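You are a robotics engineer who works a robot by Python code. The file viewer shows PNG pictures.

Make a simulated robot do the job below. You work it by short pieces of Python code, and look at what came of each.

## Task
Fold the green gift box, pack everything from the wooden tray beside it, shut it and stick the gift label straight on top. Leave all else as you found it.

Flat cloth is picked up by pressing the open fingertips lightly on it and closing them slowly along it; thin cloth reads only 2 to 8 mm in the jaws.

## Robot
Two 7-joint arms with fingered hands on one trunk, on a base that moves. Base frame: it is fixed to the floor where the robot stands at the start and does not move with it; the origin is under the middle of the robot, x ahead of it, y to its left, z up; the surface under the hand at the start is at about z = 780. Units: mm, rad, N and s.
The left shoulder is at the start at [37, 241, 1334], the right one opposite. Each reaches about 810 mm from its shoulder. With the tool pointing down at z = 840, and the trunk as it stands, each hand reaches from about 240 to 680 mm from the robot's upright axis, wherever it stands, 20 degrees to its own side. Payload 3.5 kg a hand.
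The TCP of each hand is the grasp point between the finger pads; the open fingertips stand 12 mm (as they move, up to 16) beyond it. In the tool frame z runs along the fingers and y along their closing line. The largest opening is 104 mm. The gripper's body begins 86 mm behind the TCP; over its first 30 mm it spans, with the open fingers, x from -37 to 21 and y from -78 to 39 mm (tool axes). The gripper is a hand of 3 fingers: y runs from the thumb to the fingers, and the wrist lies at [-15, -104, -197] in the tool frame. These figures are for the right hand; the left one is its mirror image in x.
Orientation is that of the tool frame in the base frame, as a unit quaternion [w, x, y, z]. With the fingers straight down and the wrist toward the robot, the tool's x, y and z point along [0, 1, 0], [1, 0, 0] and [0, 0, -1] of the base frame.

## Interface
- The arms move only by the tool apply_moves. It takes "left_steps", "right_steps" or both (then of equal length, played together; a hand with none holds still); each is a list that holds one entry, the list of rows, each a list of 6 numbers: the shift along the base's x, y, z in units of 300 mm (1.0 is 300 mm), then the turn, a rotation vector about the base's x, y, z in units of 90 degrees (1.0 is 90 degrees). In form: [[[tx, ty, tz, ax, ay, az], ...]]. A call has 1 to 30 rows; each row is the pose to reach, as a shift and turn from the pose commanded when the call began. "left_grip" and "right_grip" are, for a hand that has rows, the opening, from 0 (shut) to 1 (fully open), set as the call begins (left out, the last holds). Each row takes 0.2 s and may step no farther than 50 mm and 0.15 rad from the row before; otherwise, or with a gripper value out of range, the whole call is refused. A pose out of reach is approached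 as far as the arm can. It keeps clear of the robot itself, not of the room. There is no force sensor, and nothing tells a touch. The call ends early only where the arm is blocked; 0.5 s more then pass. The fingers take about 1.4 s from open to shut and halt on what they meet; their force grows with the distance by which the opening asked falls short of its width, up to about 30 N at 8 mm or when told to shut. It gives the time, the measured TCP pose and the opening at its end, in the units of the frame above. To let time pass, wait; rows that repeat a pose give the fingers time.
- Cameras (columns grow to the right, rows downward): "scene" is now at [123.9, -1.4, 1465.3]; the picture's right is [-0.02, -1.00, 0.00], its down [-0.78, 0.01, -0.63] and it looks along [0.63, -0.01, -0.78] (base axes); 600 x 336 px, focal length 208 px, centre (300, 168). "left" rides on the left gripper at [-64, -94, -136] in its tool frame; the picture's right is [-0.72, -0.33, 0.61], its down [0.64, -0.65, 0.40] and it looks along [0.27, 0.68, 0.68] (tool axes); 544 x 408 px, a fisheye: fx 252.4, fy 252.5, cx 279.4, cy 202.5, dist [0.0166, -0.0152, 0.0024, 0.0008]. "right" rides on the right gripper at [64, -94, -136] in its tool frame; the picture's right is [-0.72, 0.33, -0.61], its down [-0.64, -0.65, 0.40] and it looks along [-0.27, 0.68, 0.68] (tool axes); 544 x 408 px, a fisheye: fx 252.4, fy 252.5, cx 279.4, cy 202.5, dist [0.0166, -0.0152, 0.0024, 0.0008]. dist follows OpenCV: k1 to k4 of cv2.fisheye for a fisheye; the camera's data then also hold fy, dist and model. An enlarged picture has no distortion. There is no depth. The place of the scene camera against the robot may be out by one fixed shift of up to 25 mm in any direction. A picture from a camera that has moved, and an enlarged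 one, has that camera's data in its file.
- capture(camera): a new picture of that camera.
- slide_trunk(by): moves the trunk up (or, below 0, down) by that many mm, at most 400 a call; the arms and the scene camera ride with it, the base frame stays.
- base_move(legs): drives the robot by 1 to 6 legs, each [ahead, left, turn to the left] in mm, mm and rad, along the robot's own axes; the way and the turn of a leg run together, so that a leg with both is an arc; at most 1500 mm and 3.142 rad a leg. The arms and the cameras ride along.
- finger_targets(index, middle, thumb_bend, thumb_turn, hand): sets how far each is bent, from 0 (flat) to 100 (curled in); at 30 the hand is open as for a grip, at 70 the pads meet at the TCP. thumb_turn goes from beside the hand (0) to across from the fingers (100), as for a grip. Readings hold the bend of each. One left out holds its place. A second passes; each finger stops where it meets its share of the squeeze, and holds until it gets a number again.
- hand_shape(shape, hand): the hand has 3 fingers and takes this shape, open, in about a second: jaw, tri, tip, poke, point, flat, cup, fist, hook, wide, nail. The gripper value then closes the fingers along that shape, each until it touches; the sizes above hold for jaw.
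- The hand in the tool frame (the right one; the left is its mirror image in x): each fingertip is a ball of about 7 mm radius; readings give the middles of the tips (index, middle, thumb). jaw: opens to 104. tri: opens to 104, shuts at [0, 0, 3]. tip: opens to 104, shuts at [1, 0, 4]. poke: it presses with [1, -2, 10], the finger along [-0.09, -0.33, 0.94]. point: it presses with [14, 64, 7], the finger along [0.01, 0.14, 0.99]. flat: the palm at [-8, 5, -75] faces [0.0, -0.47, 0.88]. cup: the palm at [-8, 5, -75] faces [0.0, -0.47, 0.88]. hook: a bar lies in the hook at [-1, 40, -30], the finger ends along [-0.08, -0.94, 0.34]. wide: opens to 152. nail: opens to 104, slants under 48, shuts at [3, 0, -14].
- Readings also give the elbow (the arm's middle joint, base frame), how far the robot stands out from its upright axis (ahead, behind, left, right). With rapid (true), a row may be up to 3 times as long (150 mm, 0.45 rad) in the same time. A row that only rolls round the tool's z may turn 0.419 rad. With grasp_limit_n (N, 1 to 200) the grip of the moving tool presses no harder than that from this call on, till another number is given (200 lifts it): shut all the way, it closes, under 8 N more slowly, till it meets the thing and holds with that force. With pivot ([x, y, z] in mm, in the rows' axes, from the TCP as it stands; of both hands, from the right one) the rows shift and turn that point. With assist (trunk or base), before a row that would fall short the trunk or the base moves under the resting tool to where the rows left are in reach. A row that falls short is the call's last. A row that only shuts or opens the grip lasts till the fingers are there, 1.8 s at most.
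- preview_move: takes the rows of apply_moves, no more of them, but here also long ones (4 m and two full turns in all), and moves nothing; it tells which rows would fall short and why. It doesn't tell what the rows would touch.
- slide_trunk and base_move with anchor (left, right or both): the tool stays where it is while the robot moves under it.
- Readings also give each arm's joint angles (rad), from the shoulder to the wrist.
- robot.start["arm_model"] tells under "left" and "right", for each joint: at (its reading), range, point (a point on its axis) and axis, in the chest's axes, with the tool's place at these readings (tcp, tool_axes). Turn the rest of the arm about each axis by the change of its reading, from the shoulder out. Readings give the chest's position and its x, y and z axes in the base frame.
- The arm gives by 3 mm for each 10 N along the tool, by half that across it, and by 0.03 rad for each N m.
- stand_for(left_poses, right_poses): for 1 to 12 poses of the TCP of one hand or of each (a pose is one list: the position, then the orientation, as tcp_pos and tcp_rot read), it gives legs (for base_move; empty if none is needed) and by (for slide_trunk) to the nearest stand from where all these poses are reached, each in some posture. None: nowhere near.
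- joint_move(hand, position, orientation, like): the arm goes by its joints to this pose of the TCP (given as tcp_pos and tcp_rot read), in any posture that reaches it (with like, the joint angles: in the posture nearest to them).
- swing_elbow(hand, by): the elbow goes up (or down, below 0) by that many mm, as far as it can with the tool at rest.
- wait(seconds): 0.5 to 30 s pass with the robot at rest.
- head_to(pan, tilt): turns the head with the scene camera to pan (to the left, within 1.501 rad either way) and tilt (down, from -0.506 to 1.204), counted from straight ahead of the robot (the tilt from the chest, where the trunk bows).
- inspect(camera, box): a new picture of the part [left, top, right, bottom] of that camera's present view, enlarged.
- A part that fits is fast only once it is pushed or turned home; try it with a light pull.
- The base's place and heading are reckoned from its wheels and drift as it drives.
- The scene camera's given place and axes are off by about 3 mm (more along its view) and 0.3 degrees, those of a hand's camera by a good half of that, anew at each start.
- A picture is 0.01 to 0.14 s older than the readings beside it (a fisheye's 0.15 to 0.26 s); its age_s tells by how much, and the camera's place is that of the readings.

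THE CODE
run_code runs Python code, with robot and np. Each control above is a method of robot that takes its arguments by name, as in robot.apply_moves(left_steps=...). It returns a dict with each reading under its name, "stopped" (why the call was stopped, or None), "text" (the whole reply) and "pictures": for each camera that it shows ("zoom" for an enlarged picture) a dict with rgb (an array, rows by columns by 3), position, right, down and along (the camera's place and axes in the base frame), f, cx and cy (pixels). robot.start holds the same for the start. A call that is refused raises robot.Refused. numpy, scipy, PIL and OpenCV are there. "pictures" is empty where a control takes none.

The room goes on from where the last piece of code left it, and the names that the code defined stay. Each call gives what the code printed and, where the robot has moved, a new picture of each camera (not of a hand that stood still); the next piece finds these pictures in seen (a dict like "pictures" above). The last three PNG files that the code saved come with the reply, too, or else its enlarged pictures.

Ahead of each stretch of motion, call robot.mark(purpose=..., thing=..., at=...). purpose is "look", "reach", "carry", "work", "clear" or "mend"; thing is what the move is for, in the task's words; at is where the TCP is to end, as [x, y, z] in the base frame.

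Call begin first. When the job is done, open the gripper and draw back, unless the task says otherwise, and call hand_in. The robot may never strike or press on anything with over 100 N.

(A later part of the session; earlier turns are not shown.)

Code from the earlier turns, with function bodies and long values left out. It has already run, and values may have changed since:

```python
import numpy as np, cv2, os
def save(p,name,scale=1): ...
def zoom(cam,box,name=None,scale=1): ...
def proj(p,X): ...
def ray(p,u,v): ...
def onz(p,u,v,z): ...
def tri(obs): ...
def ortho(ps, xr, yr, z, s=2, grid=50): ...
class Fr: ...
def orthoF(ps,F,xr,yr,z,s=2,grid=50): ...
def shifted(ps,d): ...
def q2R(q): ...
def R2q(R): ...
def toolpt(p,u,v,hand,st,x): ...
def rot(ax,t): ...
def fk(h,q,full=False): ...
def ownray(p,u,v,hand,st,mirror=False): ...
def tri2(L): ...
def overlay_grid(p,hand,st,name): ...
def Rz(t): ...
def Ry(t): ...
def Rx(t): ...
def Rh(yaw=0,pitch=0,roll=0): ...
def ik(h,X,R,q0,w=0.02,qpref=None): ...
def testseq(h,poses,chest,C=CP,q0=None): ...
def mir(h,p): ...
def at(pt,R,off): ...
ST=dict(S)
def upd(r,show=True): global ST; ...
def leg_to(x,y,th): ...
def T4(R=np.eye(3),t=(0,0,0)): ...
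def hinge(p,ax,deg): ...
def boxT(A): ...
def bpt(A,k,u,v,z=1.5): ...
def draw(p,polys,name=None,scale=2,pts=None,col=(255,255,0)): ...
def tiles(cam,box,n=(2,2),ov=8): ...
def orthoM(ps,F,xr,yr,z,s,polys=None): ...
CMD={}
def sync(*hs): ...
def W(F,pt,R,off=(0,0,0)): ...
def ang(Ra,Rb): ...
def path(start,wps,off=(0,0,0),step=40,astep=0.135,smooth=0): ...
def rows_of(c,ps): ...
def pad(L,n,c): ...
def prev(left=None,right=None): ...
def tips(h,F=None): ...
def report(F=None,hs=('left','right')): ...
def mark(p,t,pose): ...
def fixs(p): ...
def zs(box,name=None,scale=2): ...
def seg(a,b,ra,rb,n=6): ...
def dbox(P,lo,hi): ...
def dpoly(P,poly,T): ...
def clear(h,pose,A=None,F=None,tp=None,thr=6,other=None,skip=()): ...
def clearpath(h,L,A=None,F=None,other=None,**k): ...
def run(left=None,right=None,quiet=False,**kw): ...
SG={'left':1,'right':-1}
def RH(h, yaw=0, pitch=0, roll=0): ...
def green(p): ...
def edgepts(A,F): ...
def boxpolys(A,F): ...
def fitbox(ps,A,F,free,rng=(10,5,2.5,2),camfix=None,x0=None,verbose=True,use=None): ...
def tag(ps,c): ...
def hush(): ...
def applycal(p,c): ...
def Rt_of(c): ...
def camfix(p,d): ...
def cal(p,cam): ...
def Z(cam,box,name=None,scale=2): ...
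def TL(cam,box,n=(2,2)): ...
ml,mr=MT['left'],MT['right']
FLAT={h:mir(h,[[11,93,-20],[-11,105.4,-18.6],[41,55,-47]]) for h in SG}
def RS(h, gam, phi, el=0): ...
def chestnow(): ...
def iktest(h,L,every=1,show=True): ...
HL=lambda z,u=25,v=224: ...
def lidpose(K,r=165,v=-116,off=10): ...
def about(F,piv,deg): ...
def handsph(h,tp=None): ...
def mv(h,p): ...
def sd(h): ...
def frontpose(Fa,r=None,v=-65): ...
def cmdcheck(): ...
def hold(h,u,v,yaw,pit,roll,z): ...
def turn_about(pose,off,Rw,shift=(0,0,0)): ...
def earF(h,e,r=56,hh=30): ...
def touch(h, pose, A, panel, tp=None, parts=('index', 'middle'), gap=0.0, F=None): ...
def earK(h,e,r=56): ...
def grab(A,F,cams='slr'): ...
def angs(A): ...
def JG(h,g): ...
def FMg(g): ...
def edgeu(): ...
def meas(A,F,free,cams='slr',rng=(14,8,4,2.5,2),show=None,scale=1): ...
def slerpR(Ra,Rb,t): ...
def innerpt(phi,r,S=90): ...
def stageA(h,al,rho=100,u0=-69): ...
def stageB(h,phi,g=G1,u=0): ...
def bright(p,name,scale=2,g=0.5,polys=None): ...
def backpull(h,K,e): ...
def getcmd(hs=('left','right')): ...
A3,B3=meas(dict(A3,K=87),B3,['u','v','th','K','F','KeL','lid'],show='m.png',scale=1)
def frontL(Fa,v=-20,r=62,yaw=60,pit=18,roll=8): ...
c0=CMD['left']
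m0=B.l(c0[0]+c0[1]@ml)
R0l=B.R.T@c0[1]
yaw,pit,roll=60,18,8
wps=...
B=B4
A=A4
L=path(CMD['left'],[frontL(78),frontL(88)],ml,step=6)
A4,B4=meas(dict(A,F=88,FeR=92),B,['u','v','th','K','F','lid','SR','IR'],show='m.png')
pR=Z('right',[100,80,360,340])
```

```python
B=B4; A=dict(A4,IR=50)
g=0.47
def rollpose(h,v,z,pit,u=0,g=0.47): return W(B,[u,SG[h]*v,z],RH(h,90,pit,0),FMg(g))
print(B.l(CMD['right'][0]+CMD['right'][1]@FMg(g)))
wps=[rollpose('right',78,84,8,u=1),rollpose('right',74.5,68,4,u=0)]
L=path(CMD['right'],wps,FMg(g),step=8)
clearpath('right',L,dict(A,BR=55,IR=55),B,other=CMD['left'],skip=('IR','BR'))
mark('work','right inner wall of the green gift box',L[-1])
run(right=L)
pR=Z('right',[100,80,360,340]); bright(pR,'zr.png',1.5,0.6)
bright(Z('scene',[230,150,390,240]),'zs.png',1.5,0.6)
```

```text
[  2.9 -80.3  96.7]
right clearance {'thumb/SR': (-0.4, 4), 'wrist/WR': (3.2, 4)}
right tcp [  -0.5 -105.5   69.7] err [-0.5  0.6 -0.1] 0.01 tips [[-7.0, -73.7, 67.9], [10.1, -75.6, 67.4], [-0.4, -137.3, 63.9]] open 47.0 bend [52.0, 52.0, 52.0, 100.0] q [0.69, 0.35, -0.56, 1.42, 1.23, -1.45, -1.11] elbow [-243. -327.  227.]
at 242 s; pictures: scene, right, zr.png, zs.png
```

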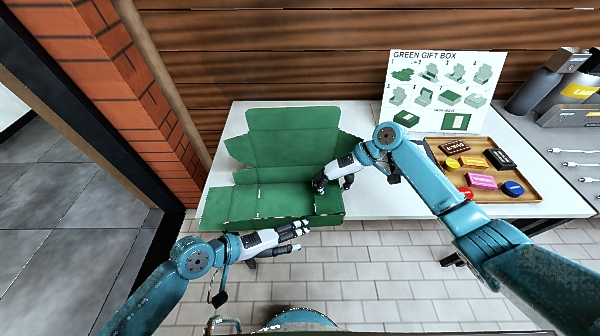

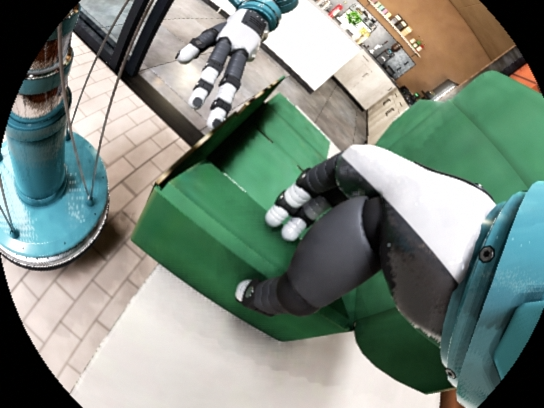

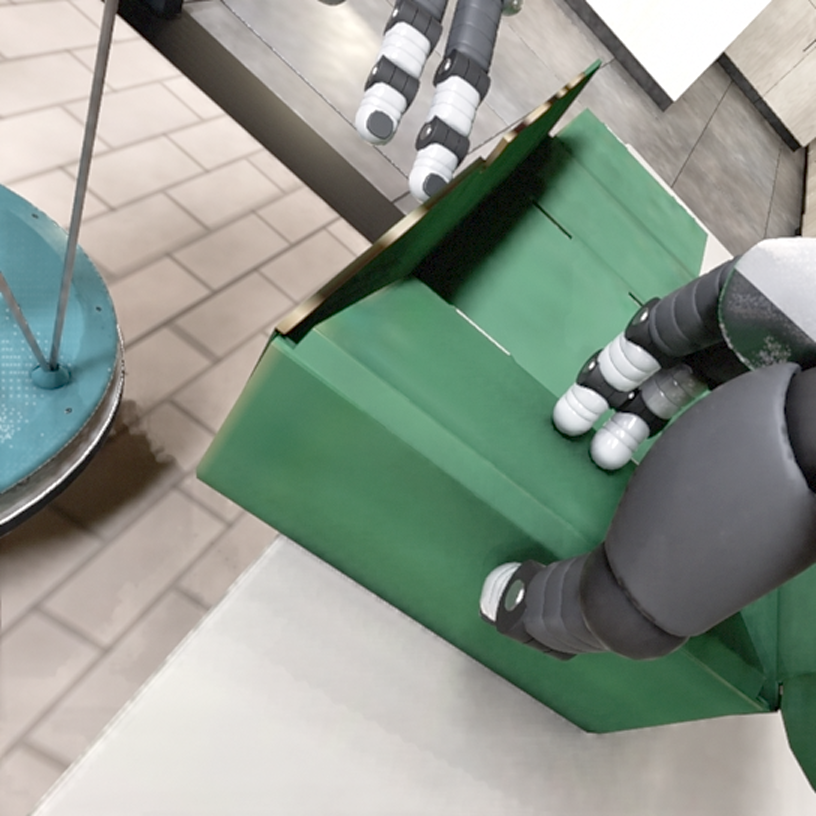

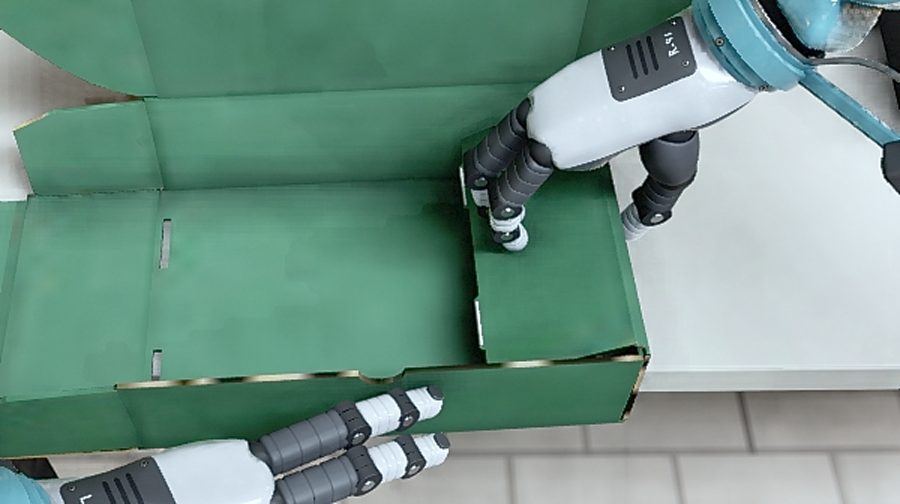

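```python
L=path(CMD['right'],[rollpose('right',74.5,46,0,u=-2)],FMg(0.47),step=8)
run(right=L,quiet=True)
p0=CMD['right']
def tcpat(h,v,z,u=-2,pit=0): return W(B,[u,SG[h]*v,z],RH(h,90,pit,0))
L=[tcpat('right',112,45),tcpat('right',118,41),tcpat('right',121.5,38),tcpat('right',121.5,37)]
print(clear('right',L[-1],dict(A,BR=80,IR=80),B,tp=JG('right',0.16),other=CMD['left']))
run(right=L,right_grip=0.16)
pR=Z('right',[100,80,360,340]); bright(pR,'zr.png',1.5,0.6)
bright(Z('scene',[230,150,390,240]),'zs.png',1.5,0.6)
```

```text
{'index/IR': -6.0, 'middle/IR': -5.8, 'thumb/SR': 0.4, 'thumb/BR': 3.3, 'wrist/WR': 5.3}
right tcp [  -2.6 -122.4   35.7] err [-0.6 -0.9 -1.3] 0.008 tips [[-7.8, -100.5, 31.3], [8.0, -98.7, 32.7], [-3.0, -145.1, 32.6]] open 33.6 bend [58.0, 58.0, 57.0, 100.0] q [0.68, 0.35, -0.6, 1.37, 1.18, -1.42, -1.15] elbow [-248. -327.  224.]
at 245 s; pictures: scene, right, zr.png, zs.png
```

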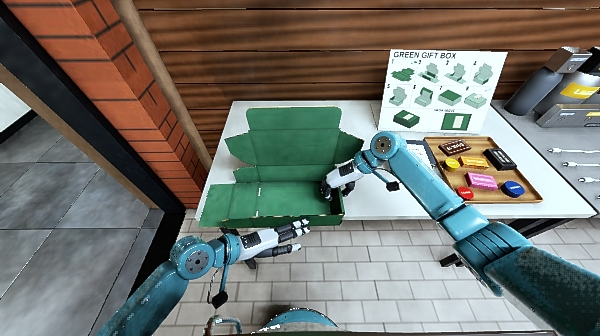

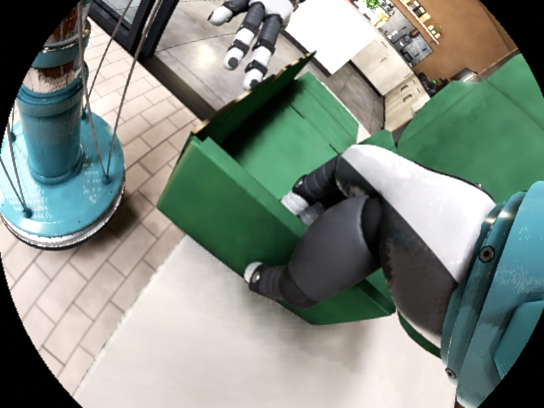

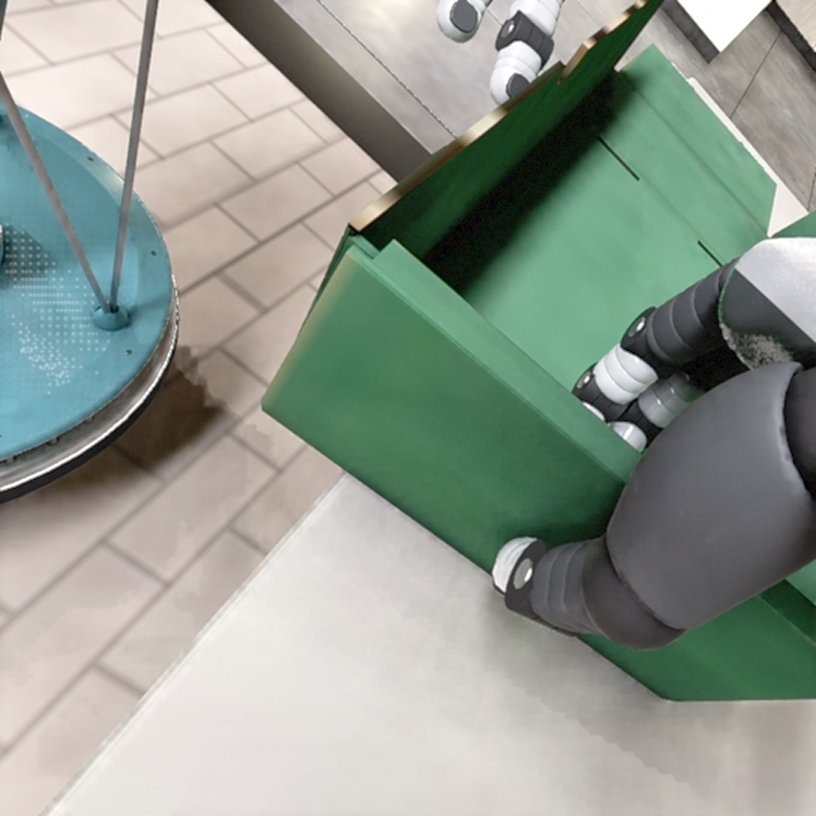

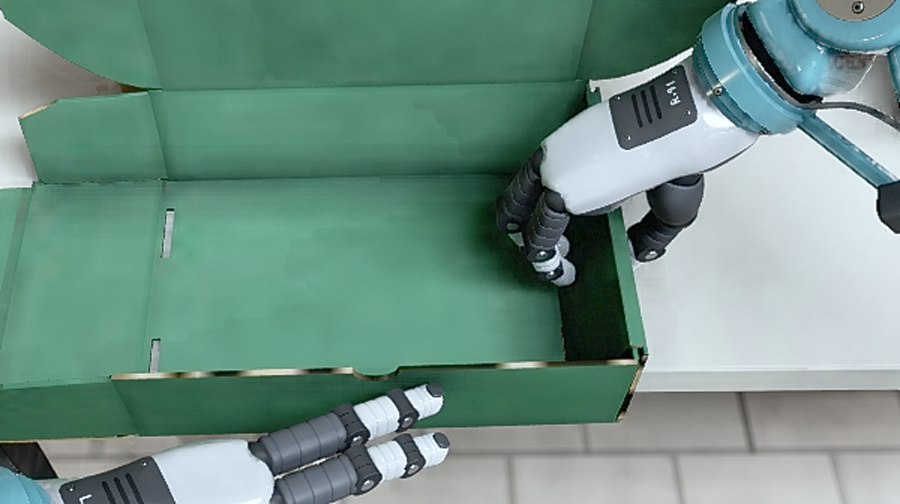

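```python
A4,B4=meas(dict(A,BR=70,IR=88,KeR=90,FeR=90),B,['u','v','th','K','F','lid','SR','tilt','roll','z'],show='m.png',scale=2)
report(B4)
pS=Z('scene',[305,175,365,225]); bright(pS,'zs.png',1.5,0.45)
pL=Z('left',[120,60,300,200]); bright(pL,'zl.png',1.5,0.5)
print(ST['text'] if False else '', A4.get('M'))
```

```text
fit n 711 med 0.74 delta {'u': 4.05, 'v': 1.37, 'th': -1.73, 'K': -0.7, 'F': -0.79, 'lid': 2.81, 'SR': 3.69, 'tilt': -0.63, 'roll': -0.33, 'z': 4.11} | pose in TB [-167.3    0.5] 0.5 {'K': 86.2, 'lid': 9.3, 'KeR': 90.0, 'WR': 12.0, 'F': 87.1, 'SR': 92.5, 'BR': 70.0, 'IR': 88.0, 'FeL': -0.8, 'FeR': 90.0, 'KeL': -0.8} {'tuck': 63, 'WL': 27, 'KeL': 27, 'IL': 81, 'base': 112, 'F': 133, 'FeL': 37, 'SL': 53, 'WR': 29, 'K': 15, 'FeR': 36, 'KeR': 19, 'SR': 61, 'lid': 8, 'IR': 10}
left tcp [-157.3   46.6   12.7] err [ 3.6 -2.5 -1.6] 0.009 tips [[-119.9, -29.5, 66.3], [-94.3, -27.4, 62.9], [-167.0, -2.8, 79.5]] open 95.8 bend [0.0, 0.0, 70.0, 0.0] q [-0.12, 0.43, -0.45, 2.04, 0.88, -0.85, -0.62] elbow [-445.  350.  178.]
right tcp [  -2.9 -123.9   35.7] err [-0.6 -0.9 -1.3] 0.008 tips [[-8.8, -102.2, 31.3], [7.0, -99.9, 32.7], [-2.6, -146.6, 32.6]] open 33.6 bend [58.0, 58.0, 57.0, 100.0] q [0.68, 0.35, -0.6, 1.37, 1.18, -1.42, -1.15] elbow [-242. -336.  224.]
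 [[ 1.  -0.   0.  -0. ]
 [ 0.   1.   0.   0. ]
 [-0.  -0.   1.   3.7]
 [ 0.   0.   0.   1. ]]
at 246 s; pictures: m.png, zs.png, zl.png
```

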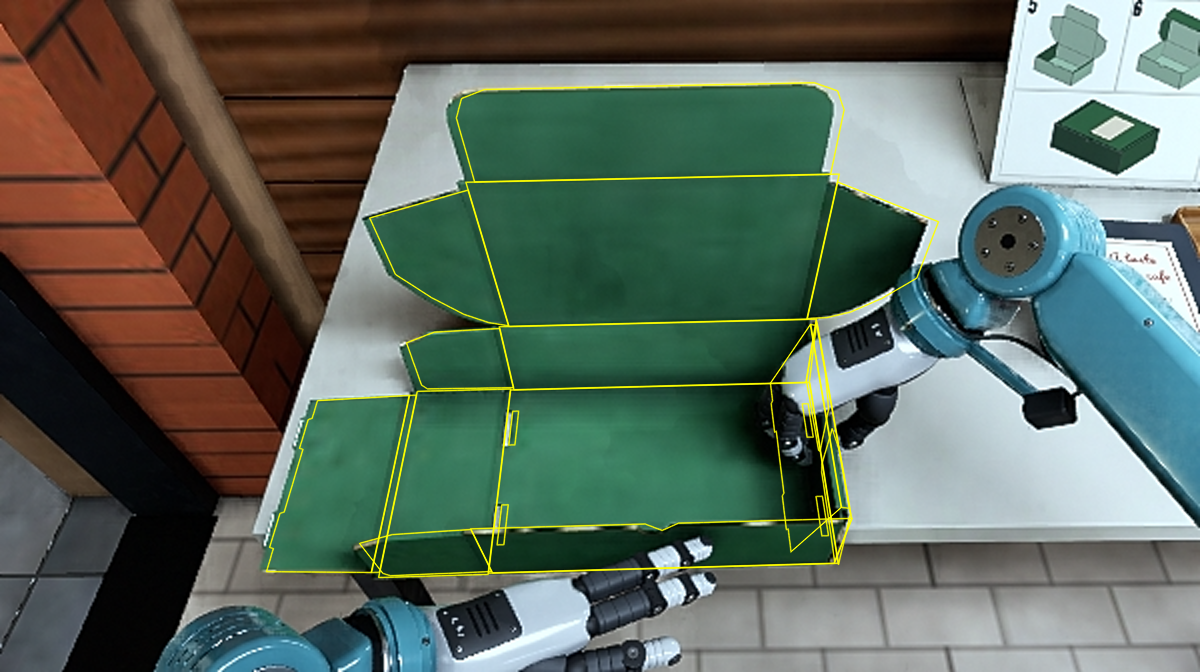

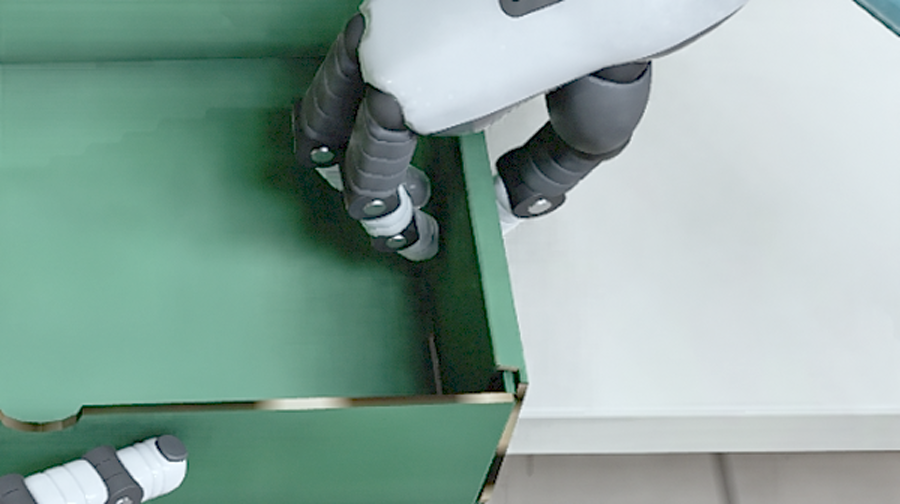

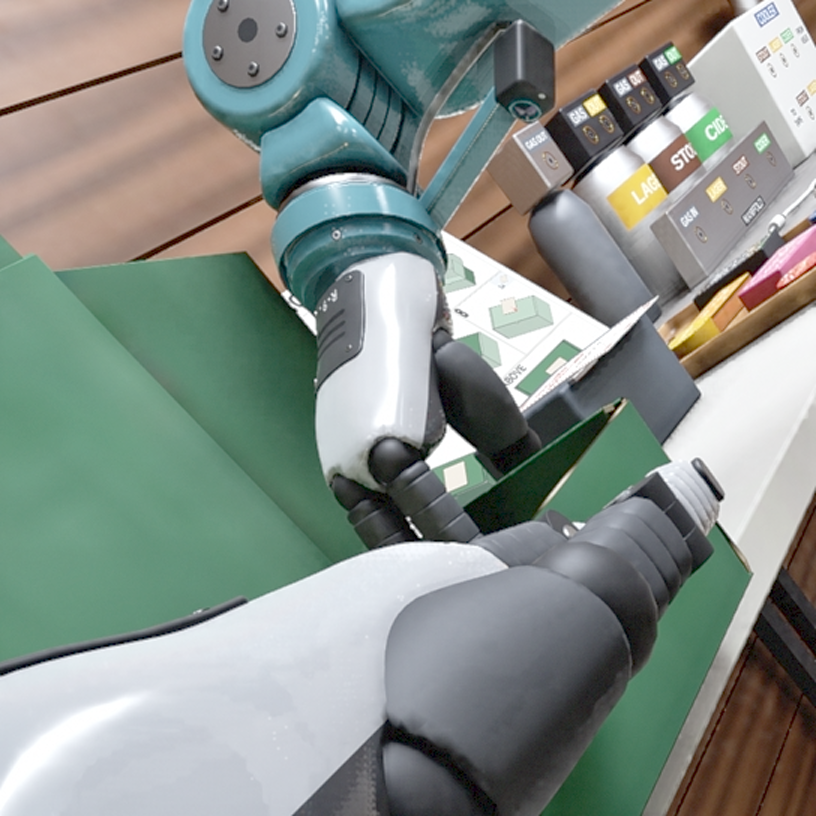

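```python
A0=dict(angs(A4),SR=90,BR=80,IR=80)
ps,sb=grab(A0,B4)
best=None
for roll0 in (0,-1.5,-3):
    A5,B5,d=fitbox(ps,A0,B4,['u','v','th','K','F','lid','SR','tilt','roll','z','WR','SL','IL'],rng=(8,4,2.5,2),x0=[0,0,0,0,0,0,0,0,roll0,-roll0*2.5,0,0,0])
pS=Z('scene',sb); draw(pS,boxpolys(A5,B5),'m.png',2)
pR=Z('right',[100,100,420,340]); bright(pR,'zr.png',1.7,0.6,polys={k:v for k,v in boxpolys(A5,B5).items() if k in('SR','BR','IR','F','K','base')})
pR=Z('right',[215,235,305,315]); bright(pR,'zr2.png',1.2,0.6)
```

```text
fit n 699 med 0.65 delta {'u': -0.16, 'v': 0.14, 'th': -0.02, 'K': -0.21, 'F': 0.18, 'lid': 0.16, 'SR': 2.44, 'tilt': -0.58, 'roll': -0.24, 'z': 4.13, 'WR': -3.45, 'SL': 0.6, 'IL': -1.92} | pose in TB [-167.5    0.6] 0.48 {'K': 86.0, 'lid': 9.5, 'KeR': 90.0, 'WR': 8.5, 'F': 87.3, 'SR': 92.4, 'BR': 80.0, 'IR': 80.0, 'FeL': -0.8, 'FeR': 90.0, 'KeL': -0.8, 'SL': 0.6, 'IL': -1.9} {'tuck': 59, 'WL': 27, 'KeL': 28, 'SL': 51, 'IL': 80, 'base': 111, 'F': 135, 'FeL': 37, 'WR': 27, 'K': 12, 'FeR': 36, 'KeR': 18, 'SR': 65, 'lid': 7, 'IR': 6}
fit n 683 med 0.56 delta {'u': -0.01, 'v': 0.15, 'th': -0.02, 'K': -0.4, 'F': 0.14, 'lid': 0.29, 'SR': 2.44, 'tilt': -0.47, 'roll': -0.22, 'z': 3.99, 'WR': -3.3, 'SL': -2.0, 'IL': 3.49} | pose in TB [-167.3    0.6] 0.48 {'K': 85.8, 'lid': 9.6, 'KeR': 90.0, 'WR': 8.7, 'F': 87.2, 'SR': 92.4, 'BR': 80.0, 'IR': 80.0, 'FeL': -0.8, 'FeR': 90.0, 'KeL': -0.8, 'SL': -2.0, 'IL': 3.5} {'tuck': 57, 'WL': 26, 'KeL': 28, 'SL': 44, 'IL': 71, 'base': 111, 'F': 135, 'FeL': 37, 'WR': 27, 'K': 15, 'FeR': 34, 'KeR': 18, 'SR': 67, 'lid': 7, 'IR': 6}
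fit n 681 med 0.55 delta {'u': 0.02, 'v': 0.21, 'th': -0.01, 'K': -0.42, 'F': 0.13, 'lid': 0.3, 'SR': 2.4, 'tilt': -0.46, 'roll': -0.21, 'z': 3.95, 'WR': -3.22, 'SL': -2.06, 'IL': 3.54} | pose in TB [-167.3    0.7] 0.49 {'K': 85.8, 'lid': 9.6, 'KeR': 90.0, 'WR': 8.8, 'F': 87.2, 'SR': 92.4, 'BR': 80.0, 'IR': 80.0, 'FeL': -0.8, 'FeR': 90.0, 'KeL': -0.8, 'SL': -2.1, 'IL': 3.5} {'tuck': 57, 'WL': 26, 'KeL': 28, 'SL': 46, 'IL': 71, 'base': 110, 'F': 135, 'FeL': 37, 'WR': 27, 'K': 13, 'FeR': 36, 'KeR': 17, 'SR': 65, 'lid': 7, 'IR': 6}
at 246 s; pictures: m.png, zr.png, zr2.png
```

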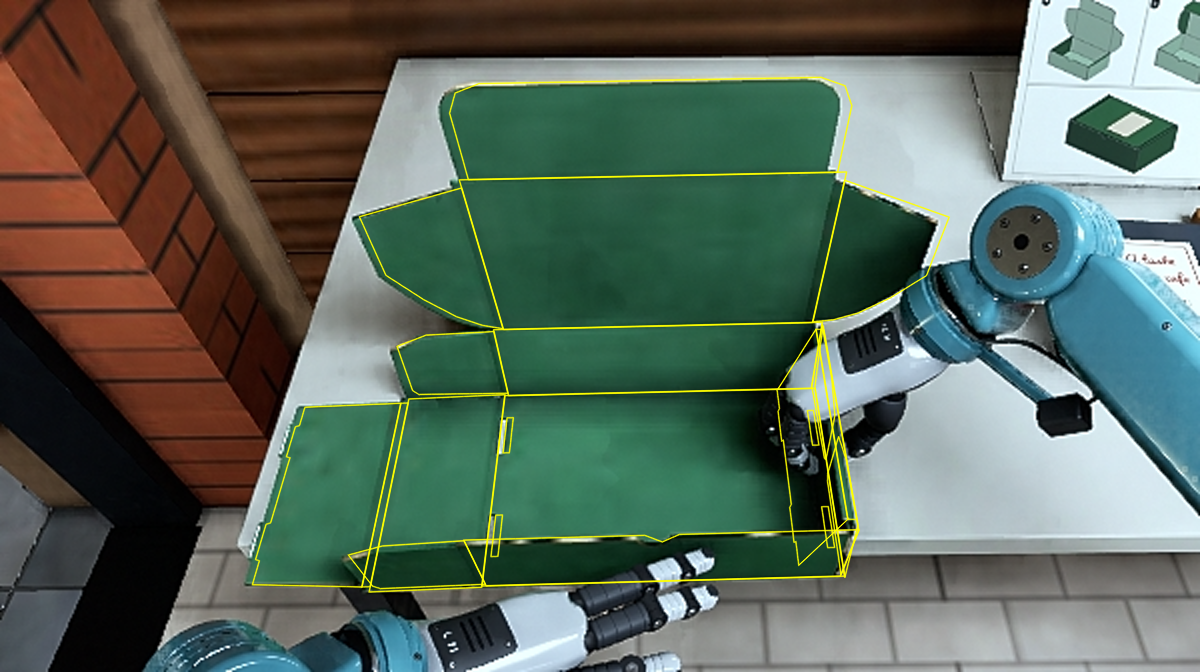

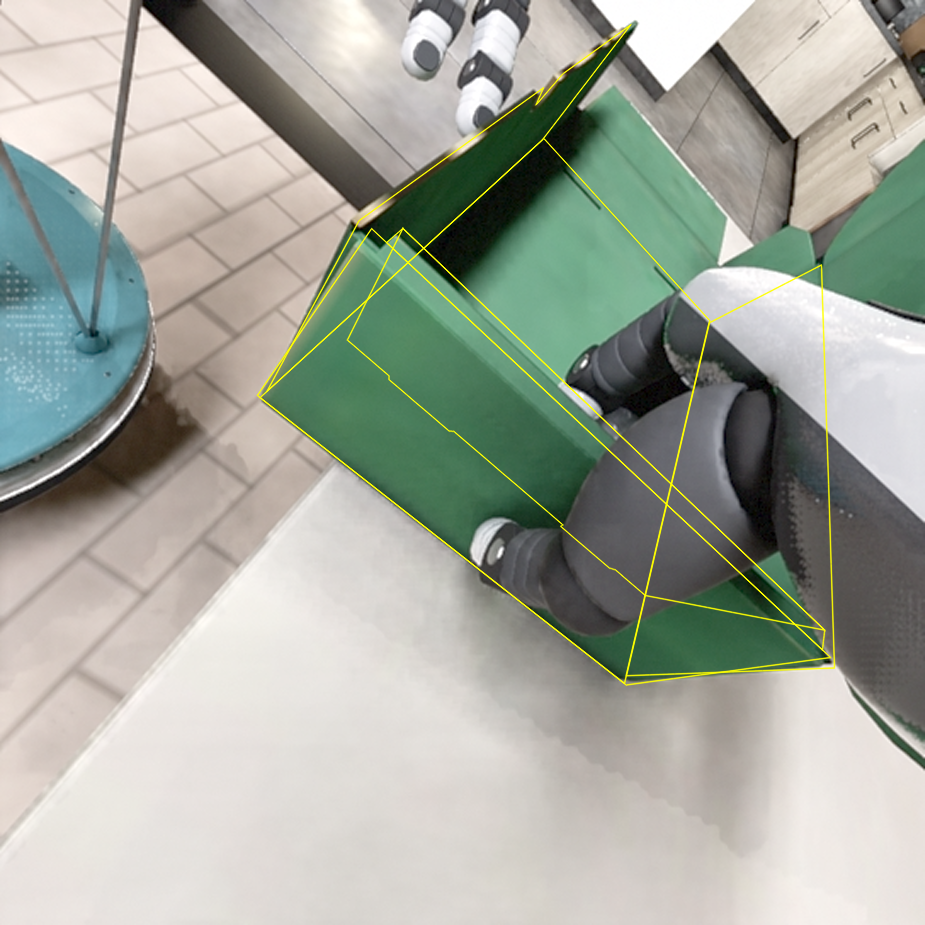

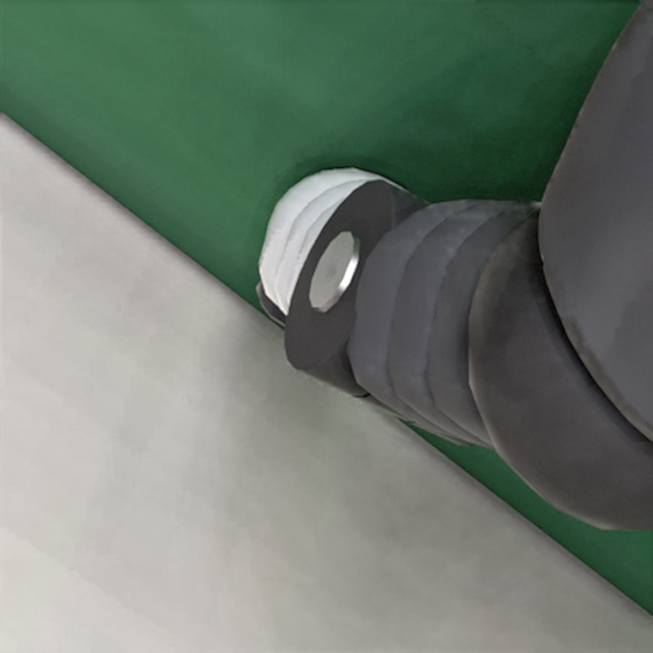

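```python
r=robot.capture(camera='right'); print([k for k in r.keys()])
r=upd(robot.wait(seconds=0.5),True)
report(B5)
```

```text
['stopped', 'text', 'taken', 'pictures']
time: 246.3
left_tcp_pos: [388.0, 362.0, 792.6]
left_tcp_rot: [0.164, 0.961, 0.219, -0.029]
left_opening: 95.8
left_shape: flat
left_bend: [0.0, 0.0, 70.0, 0.0]
left_fingertips: [[-12.3, 96.7, -23.9], [10.9, 108.1, -20.9], [-41.3, 55.2, -47.4]]
left_joint angles: [-0.122, 0.428, -0.449, 2.039, 0.883, -0.85, -0.618]
left_elbow: [129.7, 691.1, 957.7]
right_tcp_pos: [526.5, 178.5, 815.3]
right_tcp_rot: [-0.003, 0.034, 0.999, 0.003]
right_opening: 13.2
right_shape: jaw
right_bend: [68.0, 67.0, 66.0, 100.0]
right_fingertips: [[5.5, 10.0, 3.1], [-10.7, 11.7, 2.8], [-0.4, -10.7, 2.0]]
right_joint angles: [0.674, 0.354, -0.599, 1.367, 1.175, -1.417, -1.154]
right_elbow: [267.9, -11.1, 1003.0]
trunk travel left (down, up): [-330.0, 424.0]
robot x, y, heading: [74.2, 341.5, -0.107]
stands out: [538.0, 240.0, 424.0, 405.0]
chest position: [109.2, 337.5, 1236.3]
chest axes: [[0.9888, -0.1068, -0.1046], [0.1074, 0.9942, 0.0], [0.104, -0.0112, 0.9945]]
head pan, tilt: [-0.016, 0.89]
left tcp [-157.2   46.5   12.6] err [ 3.8 -2.4 -1.7] 0.01 tips [[-119.7, -29.7, 66.0], [-93.8, -28.4, 63.7], [-166.8, -3.0, 79.4]] open 95.8 bend [0.0, 0.0, 70.0, 0.0] q [-0.12, 0.43, -0.45, 2.04, 0.88, -0.85, -0.62] elbow [-445.  350.  178.]
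right tcp [  -2.  -123.1   35.3] err [ 0.3  0.1 -1.7] 0.009 tips [[-7.8, -113.2, 32.3], [8.4, -111.1, 32.5], [-1.3, -133.8, 33.2]] open 13.2 bend [68.0, 67.0, 66.0, 100.0] q [0.67, 0.35, -0.6, 1.37, 1.18, -1.42, -1.15] elbow [-242. -336.  223.]
at 246 s; pictures: scene, right
```

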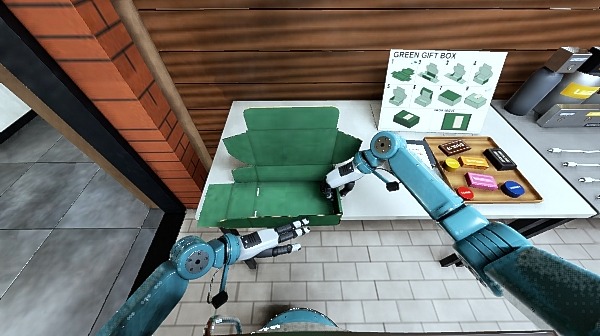

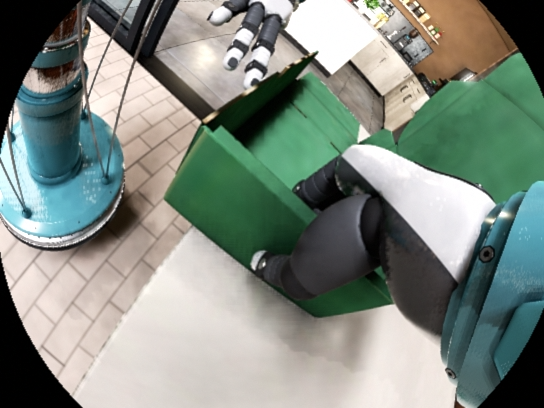

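```python
A0=dict(angs(A4),SR=90,BR=90,IR=90,WR=5)
ps,sb=grab(A0,B5)
A5,B5,d=fitbox(ps,A0,B5,['u','v','th','K','F','lid','SR','tilt','roll','z','WR'],rng=(14,8,4,2.5,2))
report(B5)
pS=Z('scene',sb); draw(pS,boxpolys(A5,B5),'m.png',2)
pR=Z('right',[100,100,420,340]); bright(pR,'zr.png',1.7,0.6,polys={k:v for k,v in boxpolys(A5,B5).items() if k in('SR','BR','IR','F','K','base')})
pS=Z('scene',[305,175,365,225]); bright(pS,'zs.png',1.5,0.4)
```

```text
fit n 760 med 0.77 delta {'u': -0.88, 'v': 3.84, 'th': -0.11, 'K': -0.34, 'F': 0.49, 'lid': 0.65, 'SR': -0.61, 'tilt': -0.71, 'roll': -0.46, 'z': 4.5, 'WR': 3.05} | pose in TB [-168.2    4.5] 0.38 {'K': 85.8, 'lid': 9.9, 'KeR': 90.0, 'WR': 8.0, 'F': 87.6, 'SR': 89.4, 'BR': 90.0, 'IR': 90.0, 'FeL': -0.8, 'FeR': 90.0, 'KeL': -0.8} {'lid': 9, 'tuck': 70, 'WL': 40, 'KeL': 30, 'IL': 90, 'base': 115, 'F': 141, 'FeL': 38, 'SL': 51, 'WR': 39, 'K': 12, 'FeR': 27, 'KeR': 14, 'SR': 78, 'IR': 6}
left tcp [-156.4   42.4   12.6] err [ 3.8 -2.4 -1.7] 0.01 tips [[-118.7, -33.8, 66.0], [-92.8, -32.4, 63.7], [-165.9, -7.2, 79.4]] open 95.8 bend [0.0, 0.0, 70.0, 0.0] q [-0.12, 0.43, -0.45, 2.04, 0.88, -0.85, -0.62] elbow [-445.  345.  178.]
right tcp [  -0.9 -127.    35.3] err [ 0.3  0.1 -1.7] 0.009 tips [[-6.7, -117.1, 32.3], [9.5, -114.9, 32.5], [-0.2, -137.6, 33.2]] open 13.2 bend [68.0, 67.0, 66.0, 100.0] q [0.67, 0.35, -0.6, 1.37, 1.18, -1.42, -1.15] elbow [-240. -341.  223.]
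at 246 s; pictures: m.png, zr.png, zs.png
```

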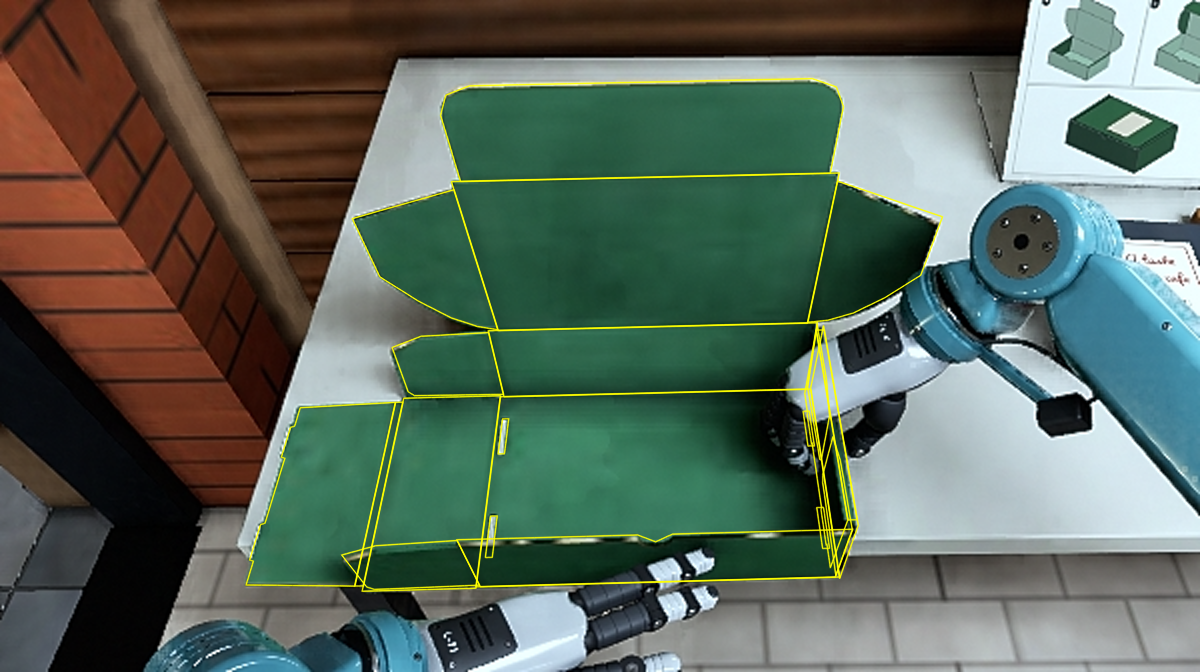

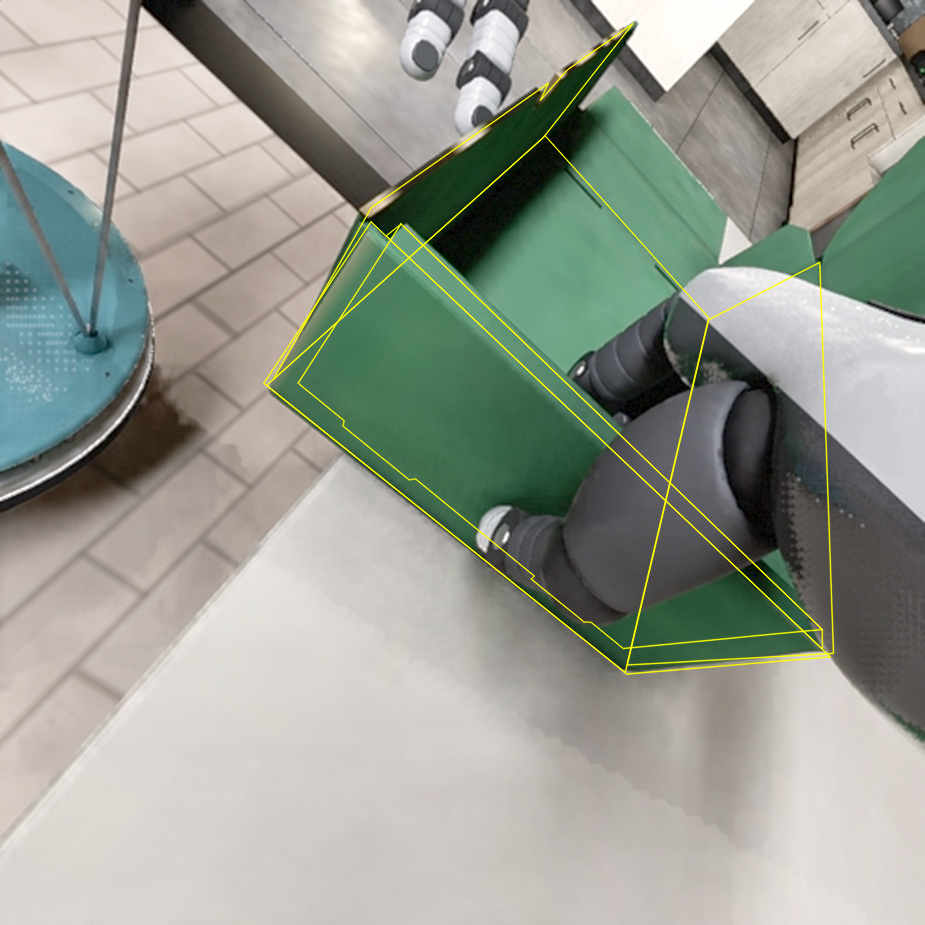

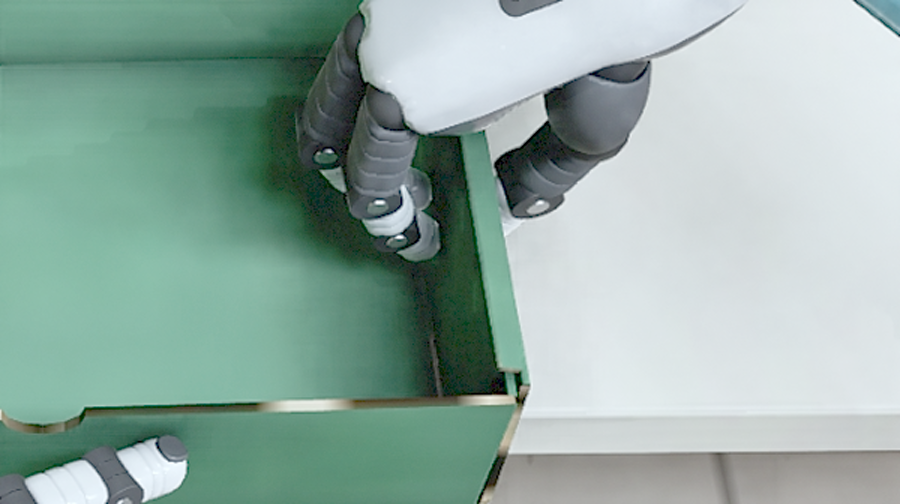

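```python
c=CMD['right']
dn=lambda p,d:(p[0]+np.array([0,0,-d]),p[1])
L=[dn(c,1),dn(c,2),dn(c,3),dn(c,4),dn(c,5),dn(c,6),dn(c,6)]
mark('work','tabs of the right inner wall',L[-1])
r=run(right=L,right_grip=0.0)
print(r['text'])
```

```text
right tcp [  -3.2 -121.5   35.5] err [-1.2 -0.   4.5] 0.009 tips [[-6.8, -112.7, 32.6], [8.4, -113.2, 32.7], [-3.5, -130.6, 33.6]] open 8.0 bend [70.0, 70.0, 67.0, 100.0] q [0.67, 0.35, -0.6, 1.36, 1.18, -1.42, -1.16] elbow [-248. -327.  223.]
time: 247.8
left_tcp_pos: [385.5, 364.4, 792.1]
left_tcp_rot: [0.165, 0.961, 0.219, -0.029]
left_opening: 95.8
left_shape: flat
left_bend: [0.0, 0.0, 70.0, 0.0]
left_fingertips: [[-12.3, 96.7, -23.9], [9.9, 106.1, -19.9], [-41.3, 55.2, -47.4]]
left_joint angles: [-0.122, 0.428, -0.449, 2.039, 0.885, -0.85, -0.62]
left_elbow: [129.7, 691.1, 957.7]
right_tcp_pos: [525.0, 178.5, 815.5]
right_tcp_rot: [-0.003, 0.033, 0.999, 0.003]
right_opening: 8.0
right_shape: jaw
right_bend: [70.0, 70.0, 67.0, 100.0]
right_fingertips: [[3.6, 8.8, 3.0], [-11.6, 8.3, 2.8], [0.3, -9.1, 1.8]]
right_joint angles: [0.674, 0.354, -0.599, 1.363, 1.176, -1.415, -1.159]
right_elbow: [267.9, -11.1, 1003.0]
right joints allow a turn about the tool's z of: [1.92, -1.92]
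trunk travel left (down, up): [-330.0, 424.0]
robot x, y, heading: [74.1, 341.5, -0.107]
stands out: [537.0, 240.0, 424.0, 404.0]
chest position: [109.1, 337.5, 1237.0]
chest axes: [[0.9888, -0.1069, -0.1038], [0.1075, 0.9942, 0.0001], [0.1032, -0.0112, 0.9946]]
head pan, tilt: [-0.016, 0.89]
at 248 s; pictures: scene, right
```

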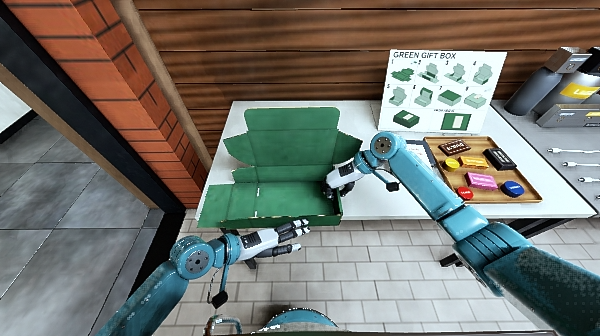

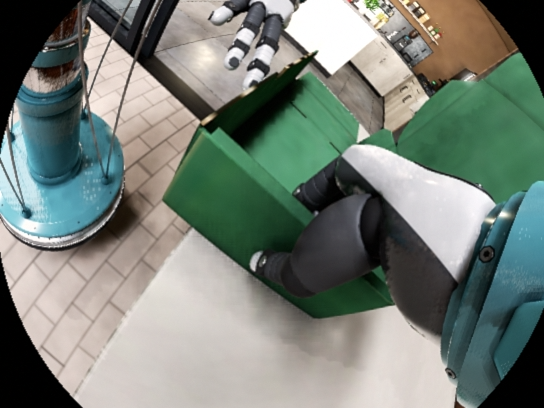

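```python
A0=dict(angs(A5))
ps,sb=grab(A0,B5)
A5,B5,d=fitbox(ps,A0,B5,['u','v','th','K','F','lid','SR','tilt','roll','z','WR'],rng=(8,4,2.5,2))
pS=Z('scene',[320,185,350,218]); bright(pS,'zs.png',1.5,0.35); bright(pS,'zs2.png',1.5,0.35,polys={k:v for k,v in boxpolys(A5,B5).items() if k in('IR','s1R','s2R','BR')})
pR=Z('right',[170,100,260,190]); bright(pR,'zr.png',1.2,0.6)
```

```text
fit n 754 med 0.9 delta {'u': -1.54, 'v': -0.58, 'th': 0.38, 'K': 0.97, 'F': -0.6, 'lid': -0.55, 'SR': 0.08, 'tilt': -1.34, 'roll': -0.24, 'z': 5.0, 'WR': -1.62} | pose in TB [-169.8    3.9] 0.75 {'K': 86.8, 'lid': 9.4, 'KeR': 90.0, 'WR': 6.4, 'F': 87.0, 'SR': 89.5, 'BR': 90.0, 'IR': 90.0, 'FeL': -0.8, 'FeR': 90.0, 'KeL': -0.8} {'lid': 9, 'tuck': 69, 'WL': 43, 'KeL': 32, 'IL': 93, 'base': 100, 'F': 135, 'FeL': 38, 'SL': 52, 'WR': 39, 'K': 8, 'FeR': 30, 'KeR': 15, 'SR': 75, 'IR': 16}
at 248 s; pictures: zs.png, zs2.png, zr.png
```

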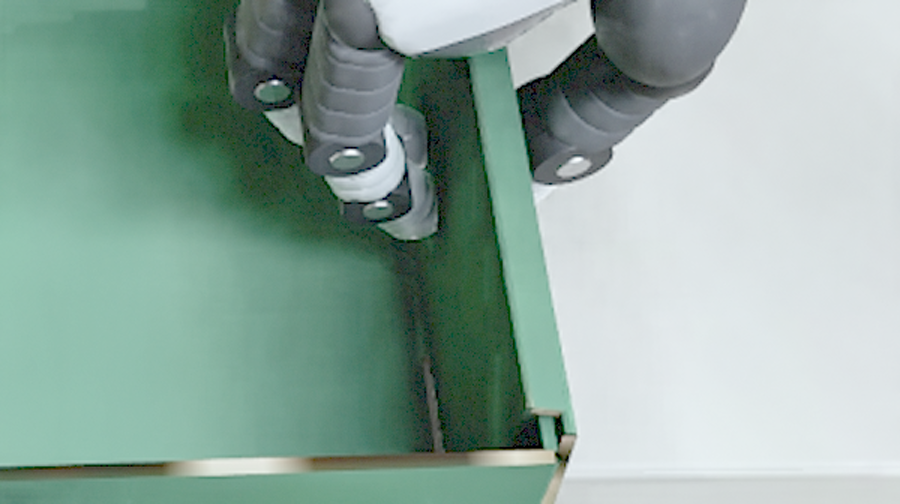

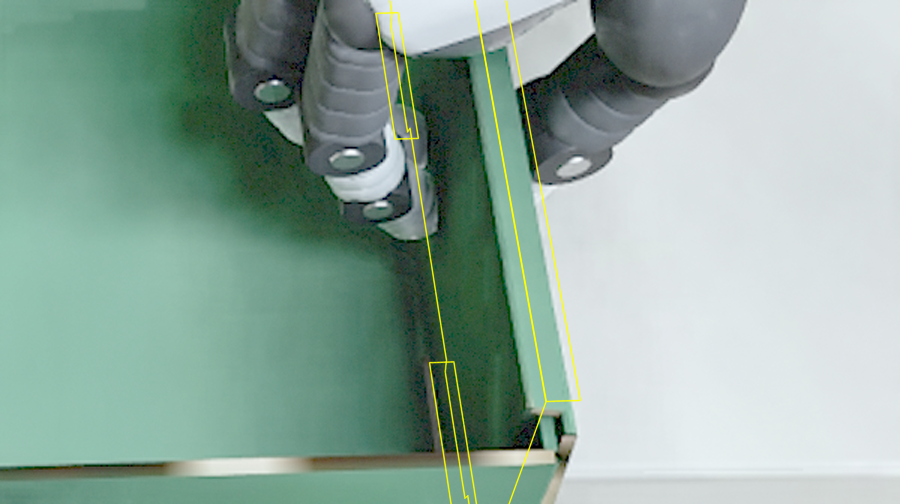

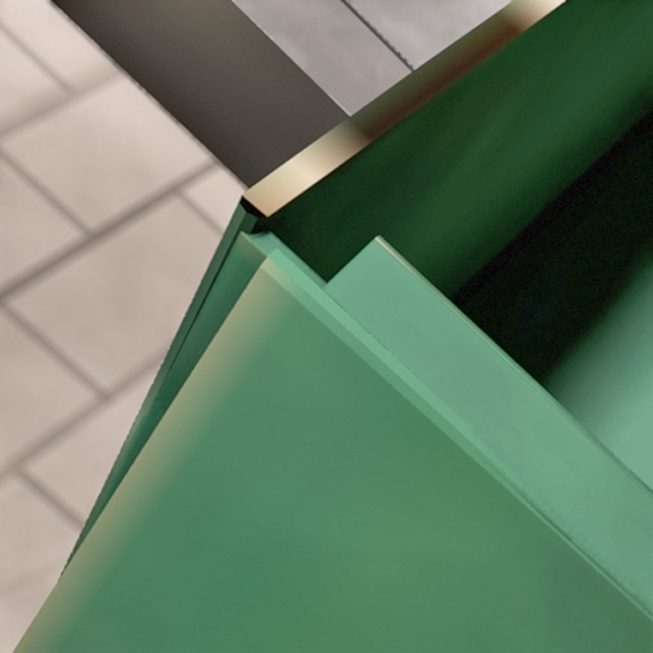

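```python
c=CMD['right']
L=[dn(c,-3),dn(c,-5),dn(c,-5),dn(c,-5),dn(c,-5)]
mark('clear','right inner wall of the green gift box',L[-1])
r=run(right=L,right_grip=0.3)
pS=Z('scene',[310,175,350,218]); bright(pS,'zs.png',1.5,0.35)
```

```text
right tcp [  -2.6 -121.3   36.3] err [-0.6  0.2  0.3] 0.008 tips [[-9.4, -98.7, 32.8], [8.7, -98.2, 32.1], [-2.7, -145.9, 33.2]] open 29.8 bend [58.0, 58.0, 59.0, 100.0] q [0.67, 0.35, -0.6, 1.37, 1.18, -1.42, -1.15] elbow [-248. -327.  223.]
at 250 s; pictures: scene, right, zs.png
```

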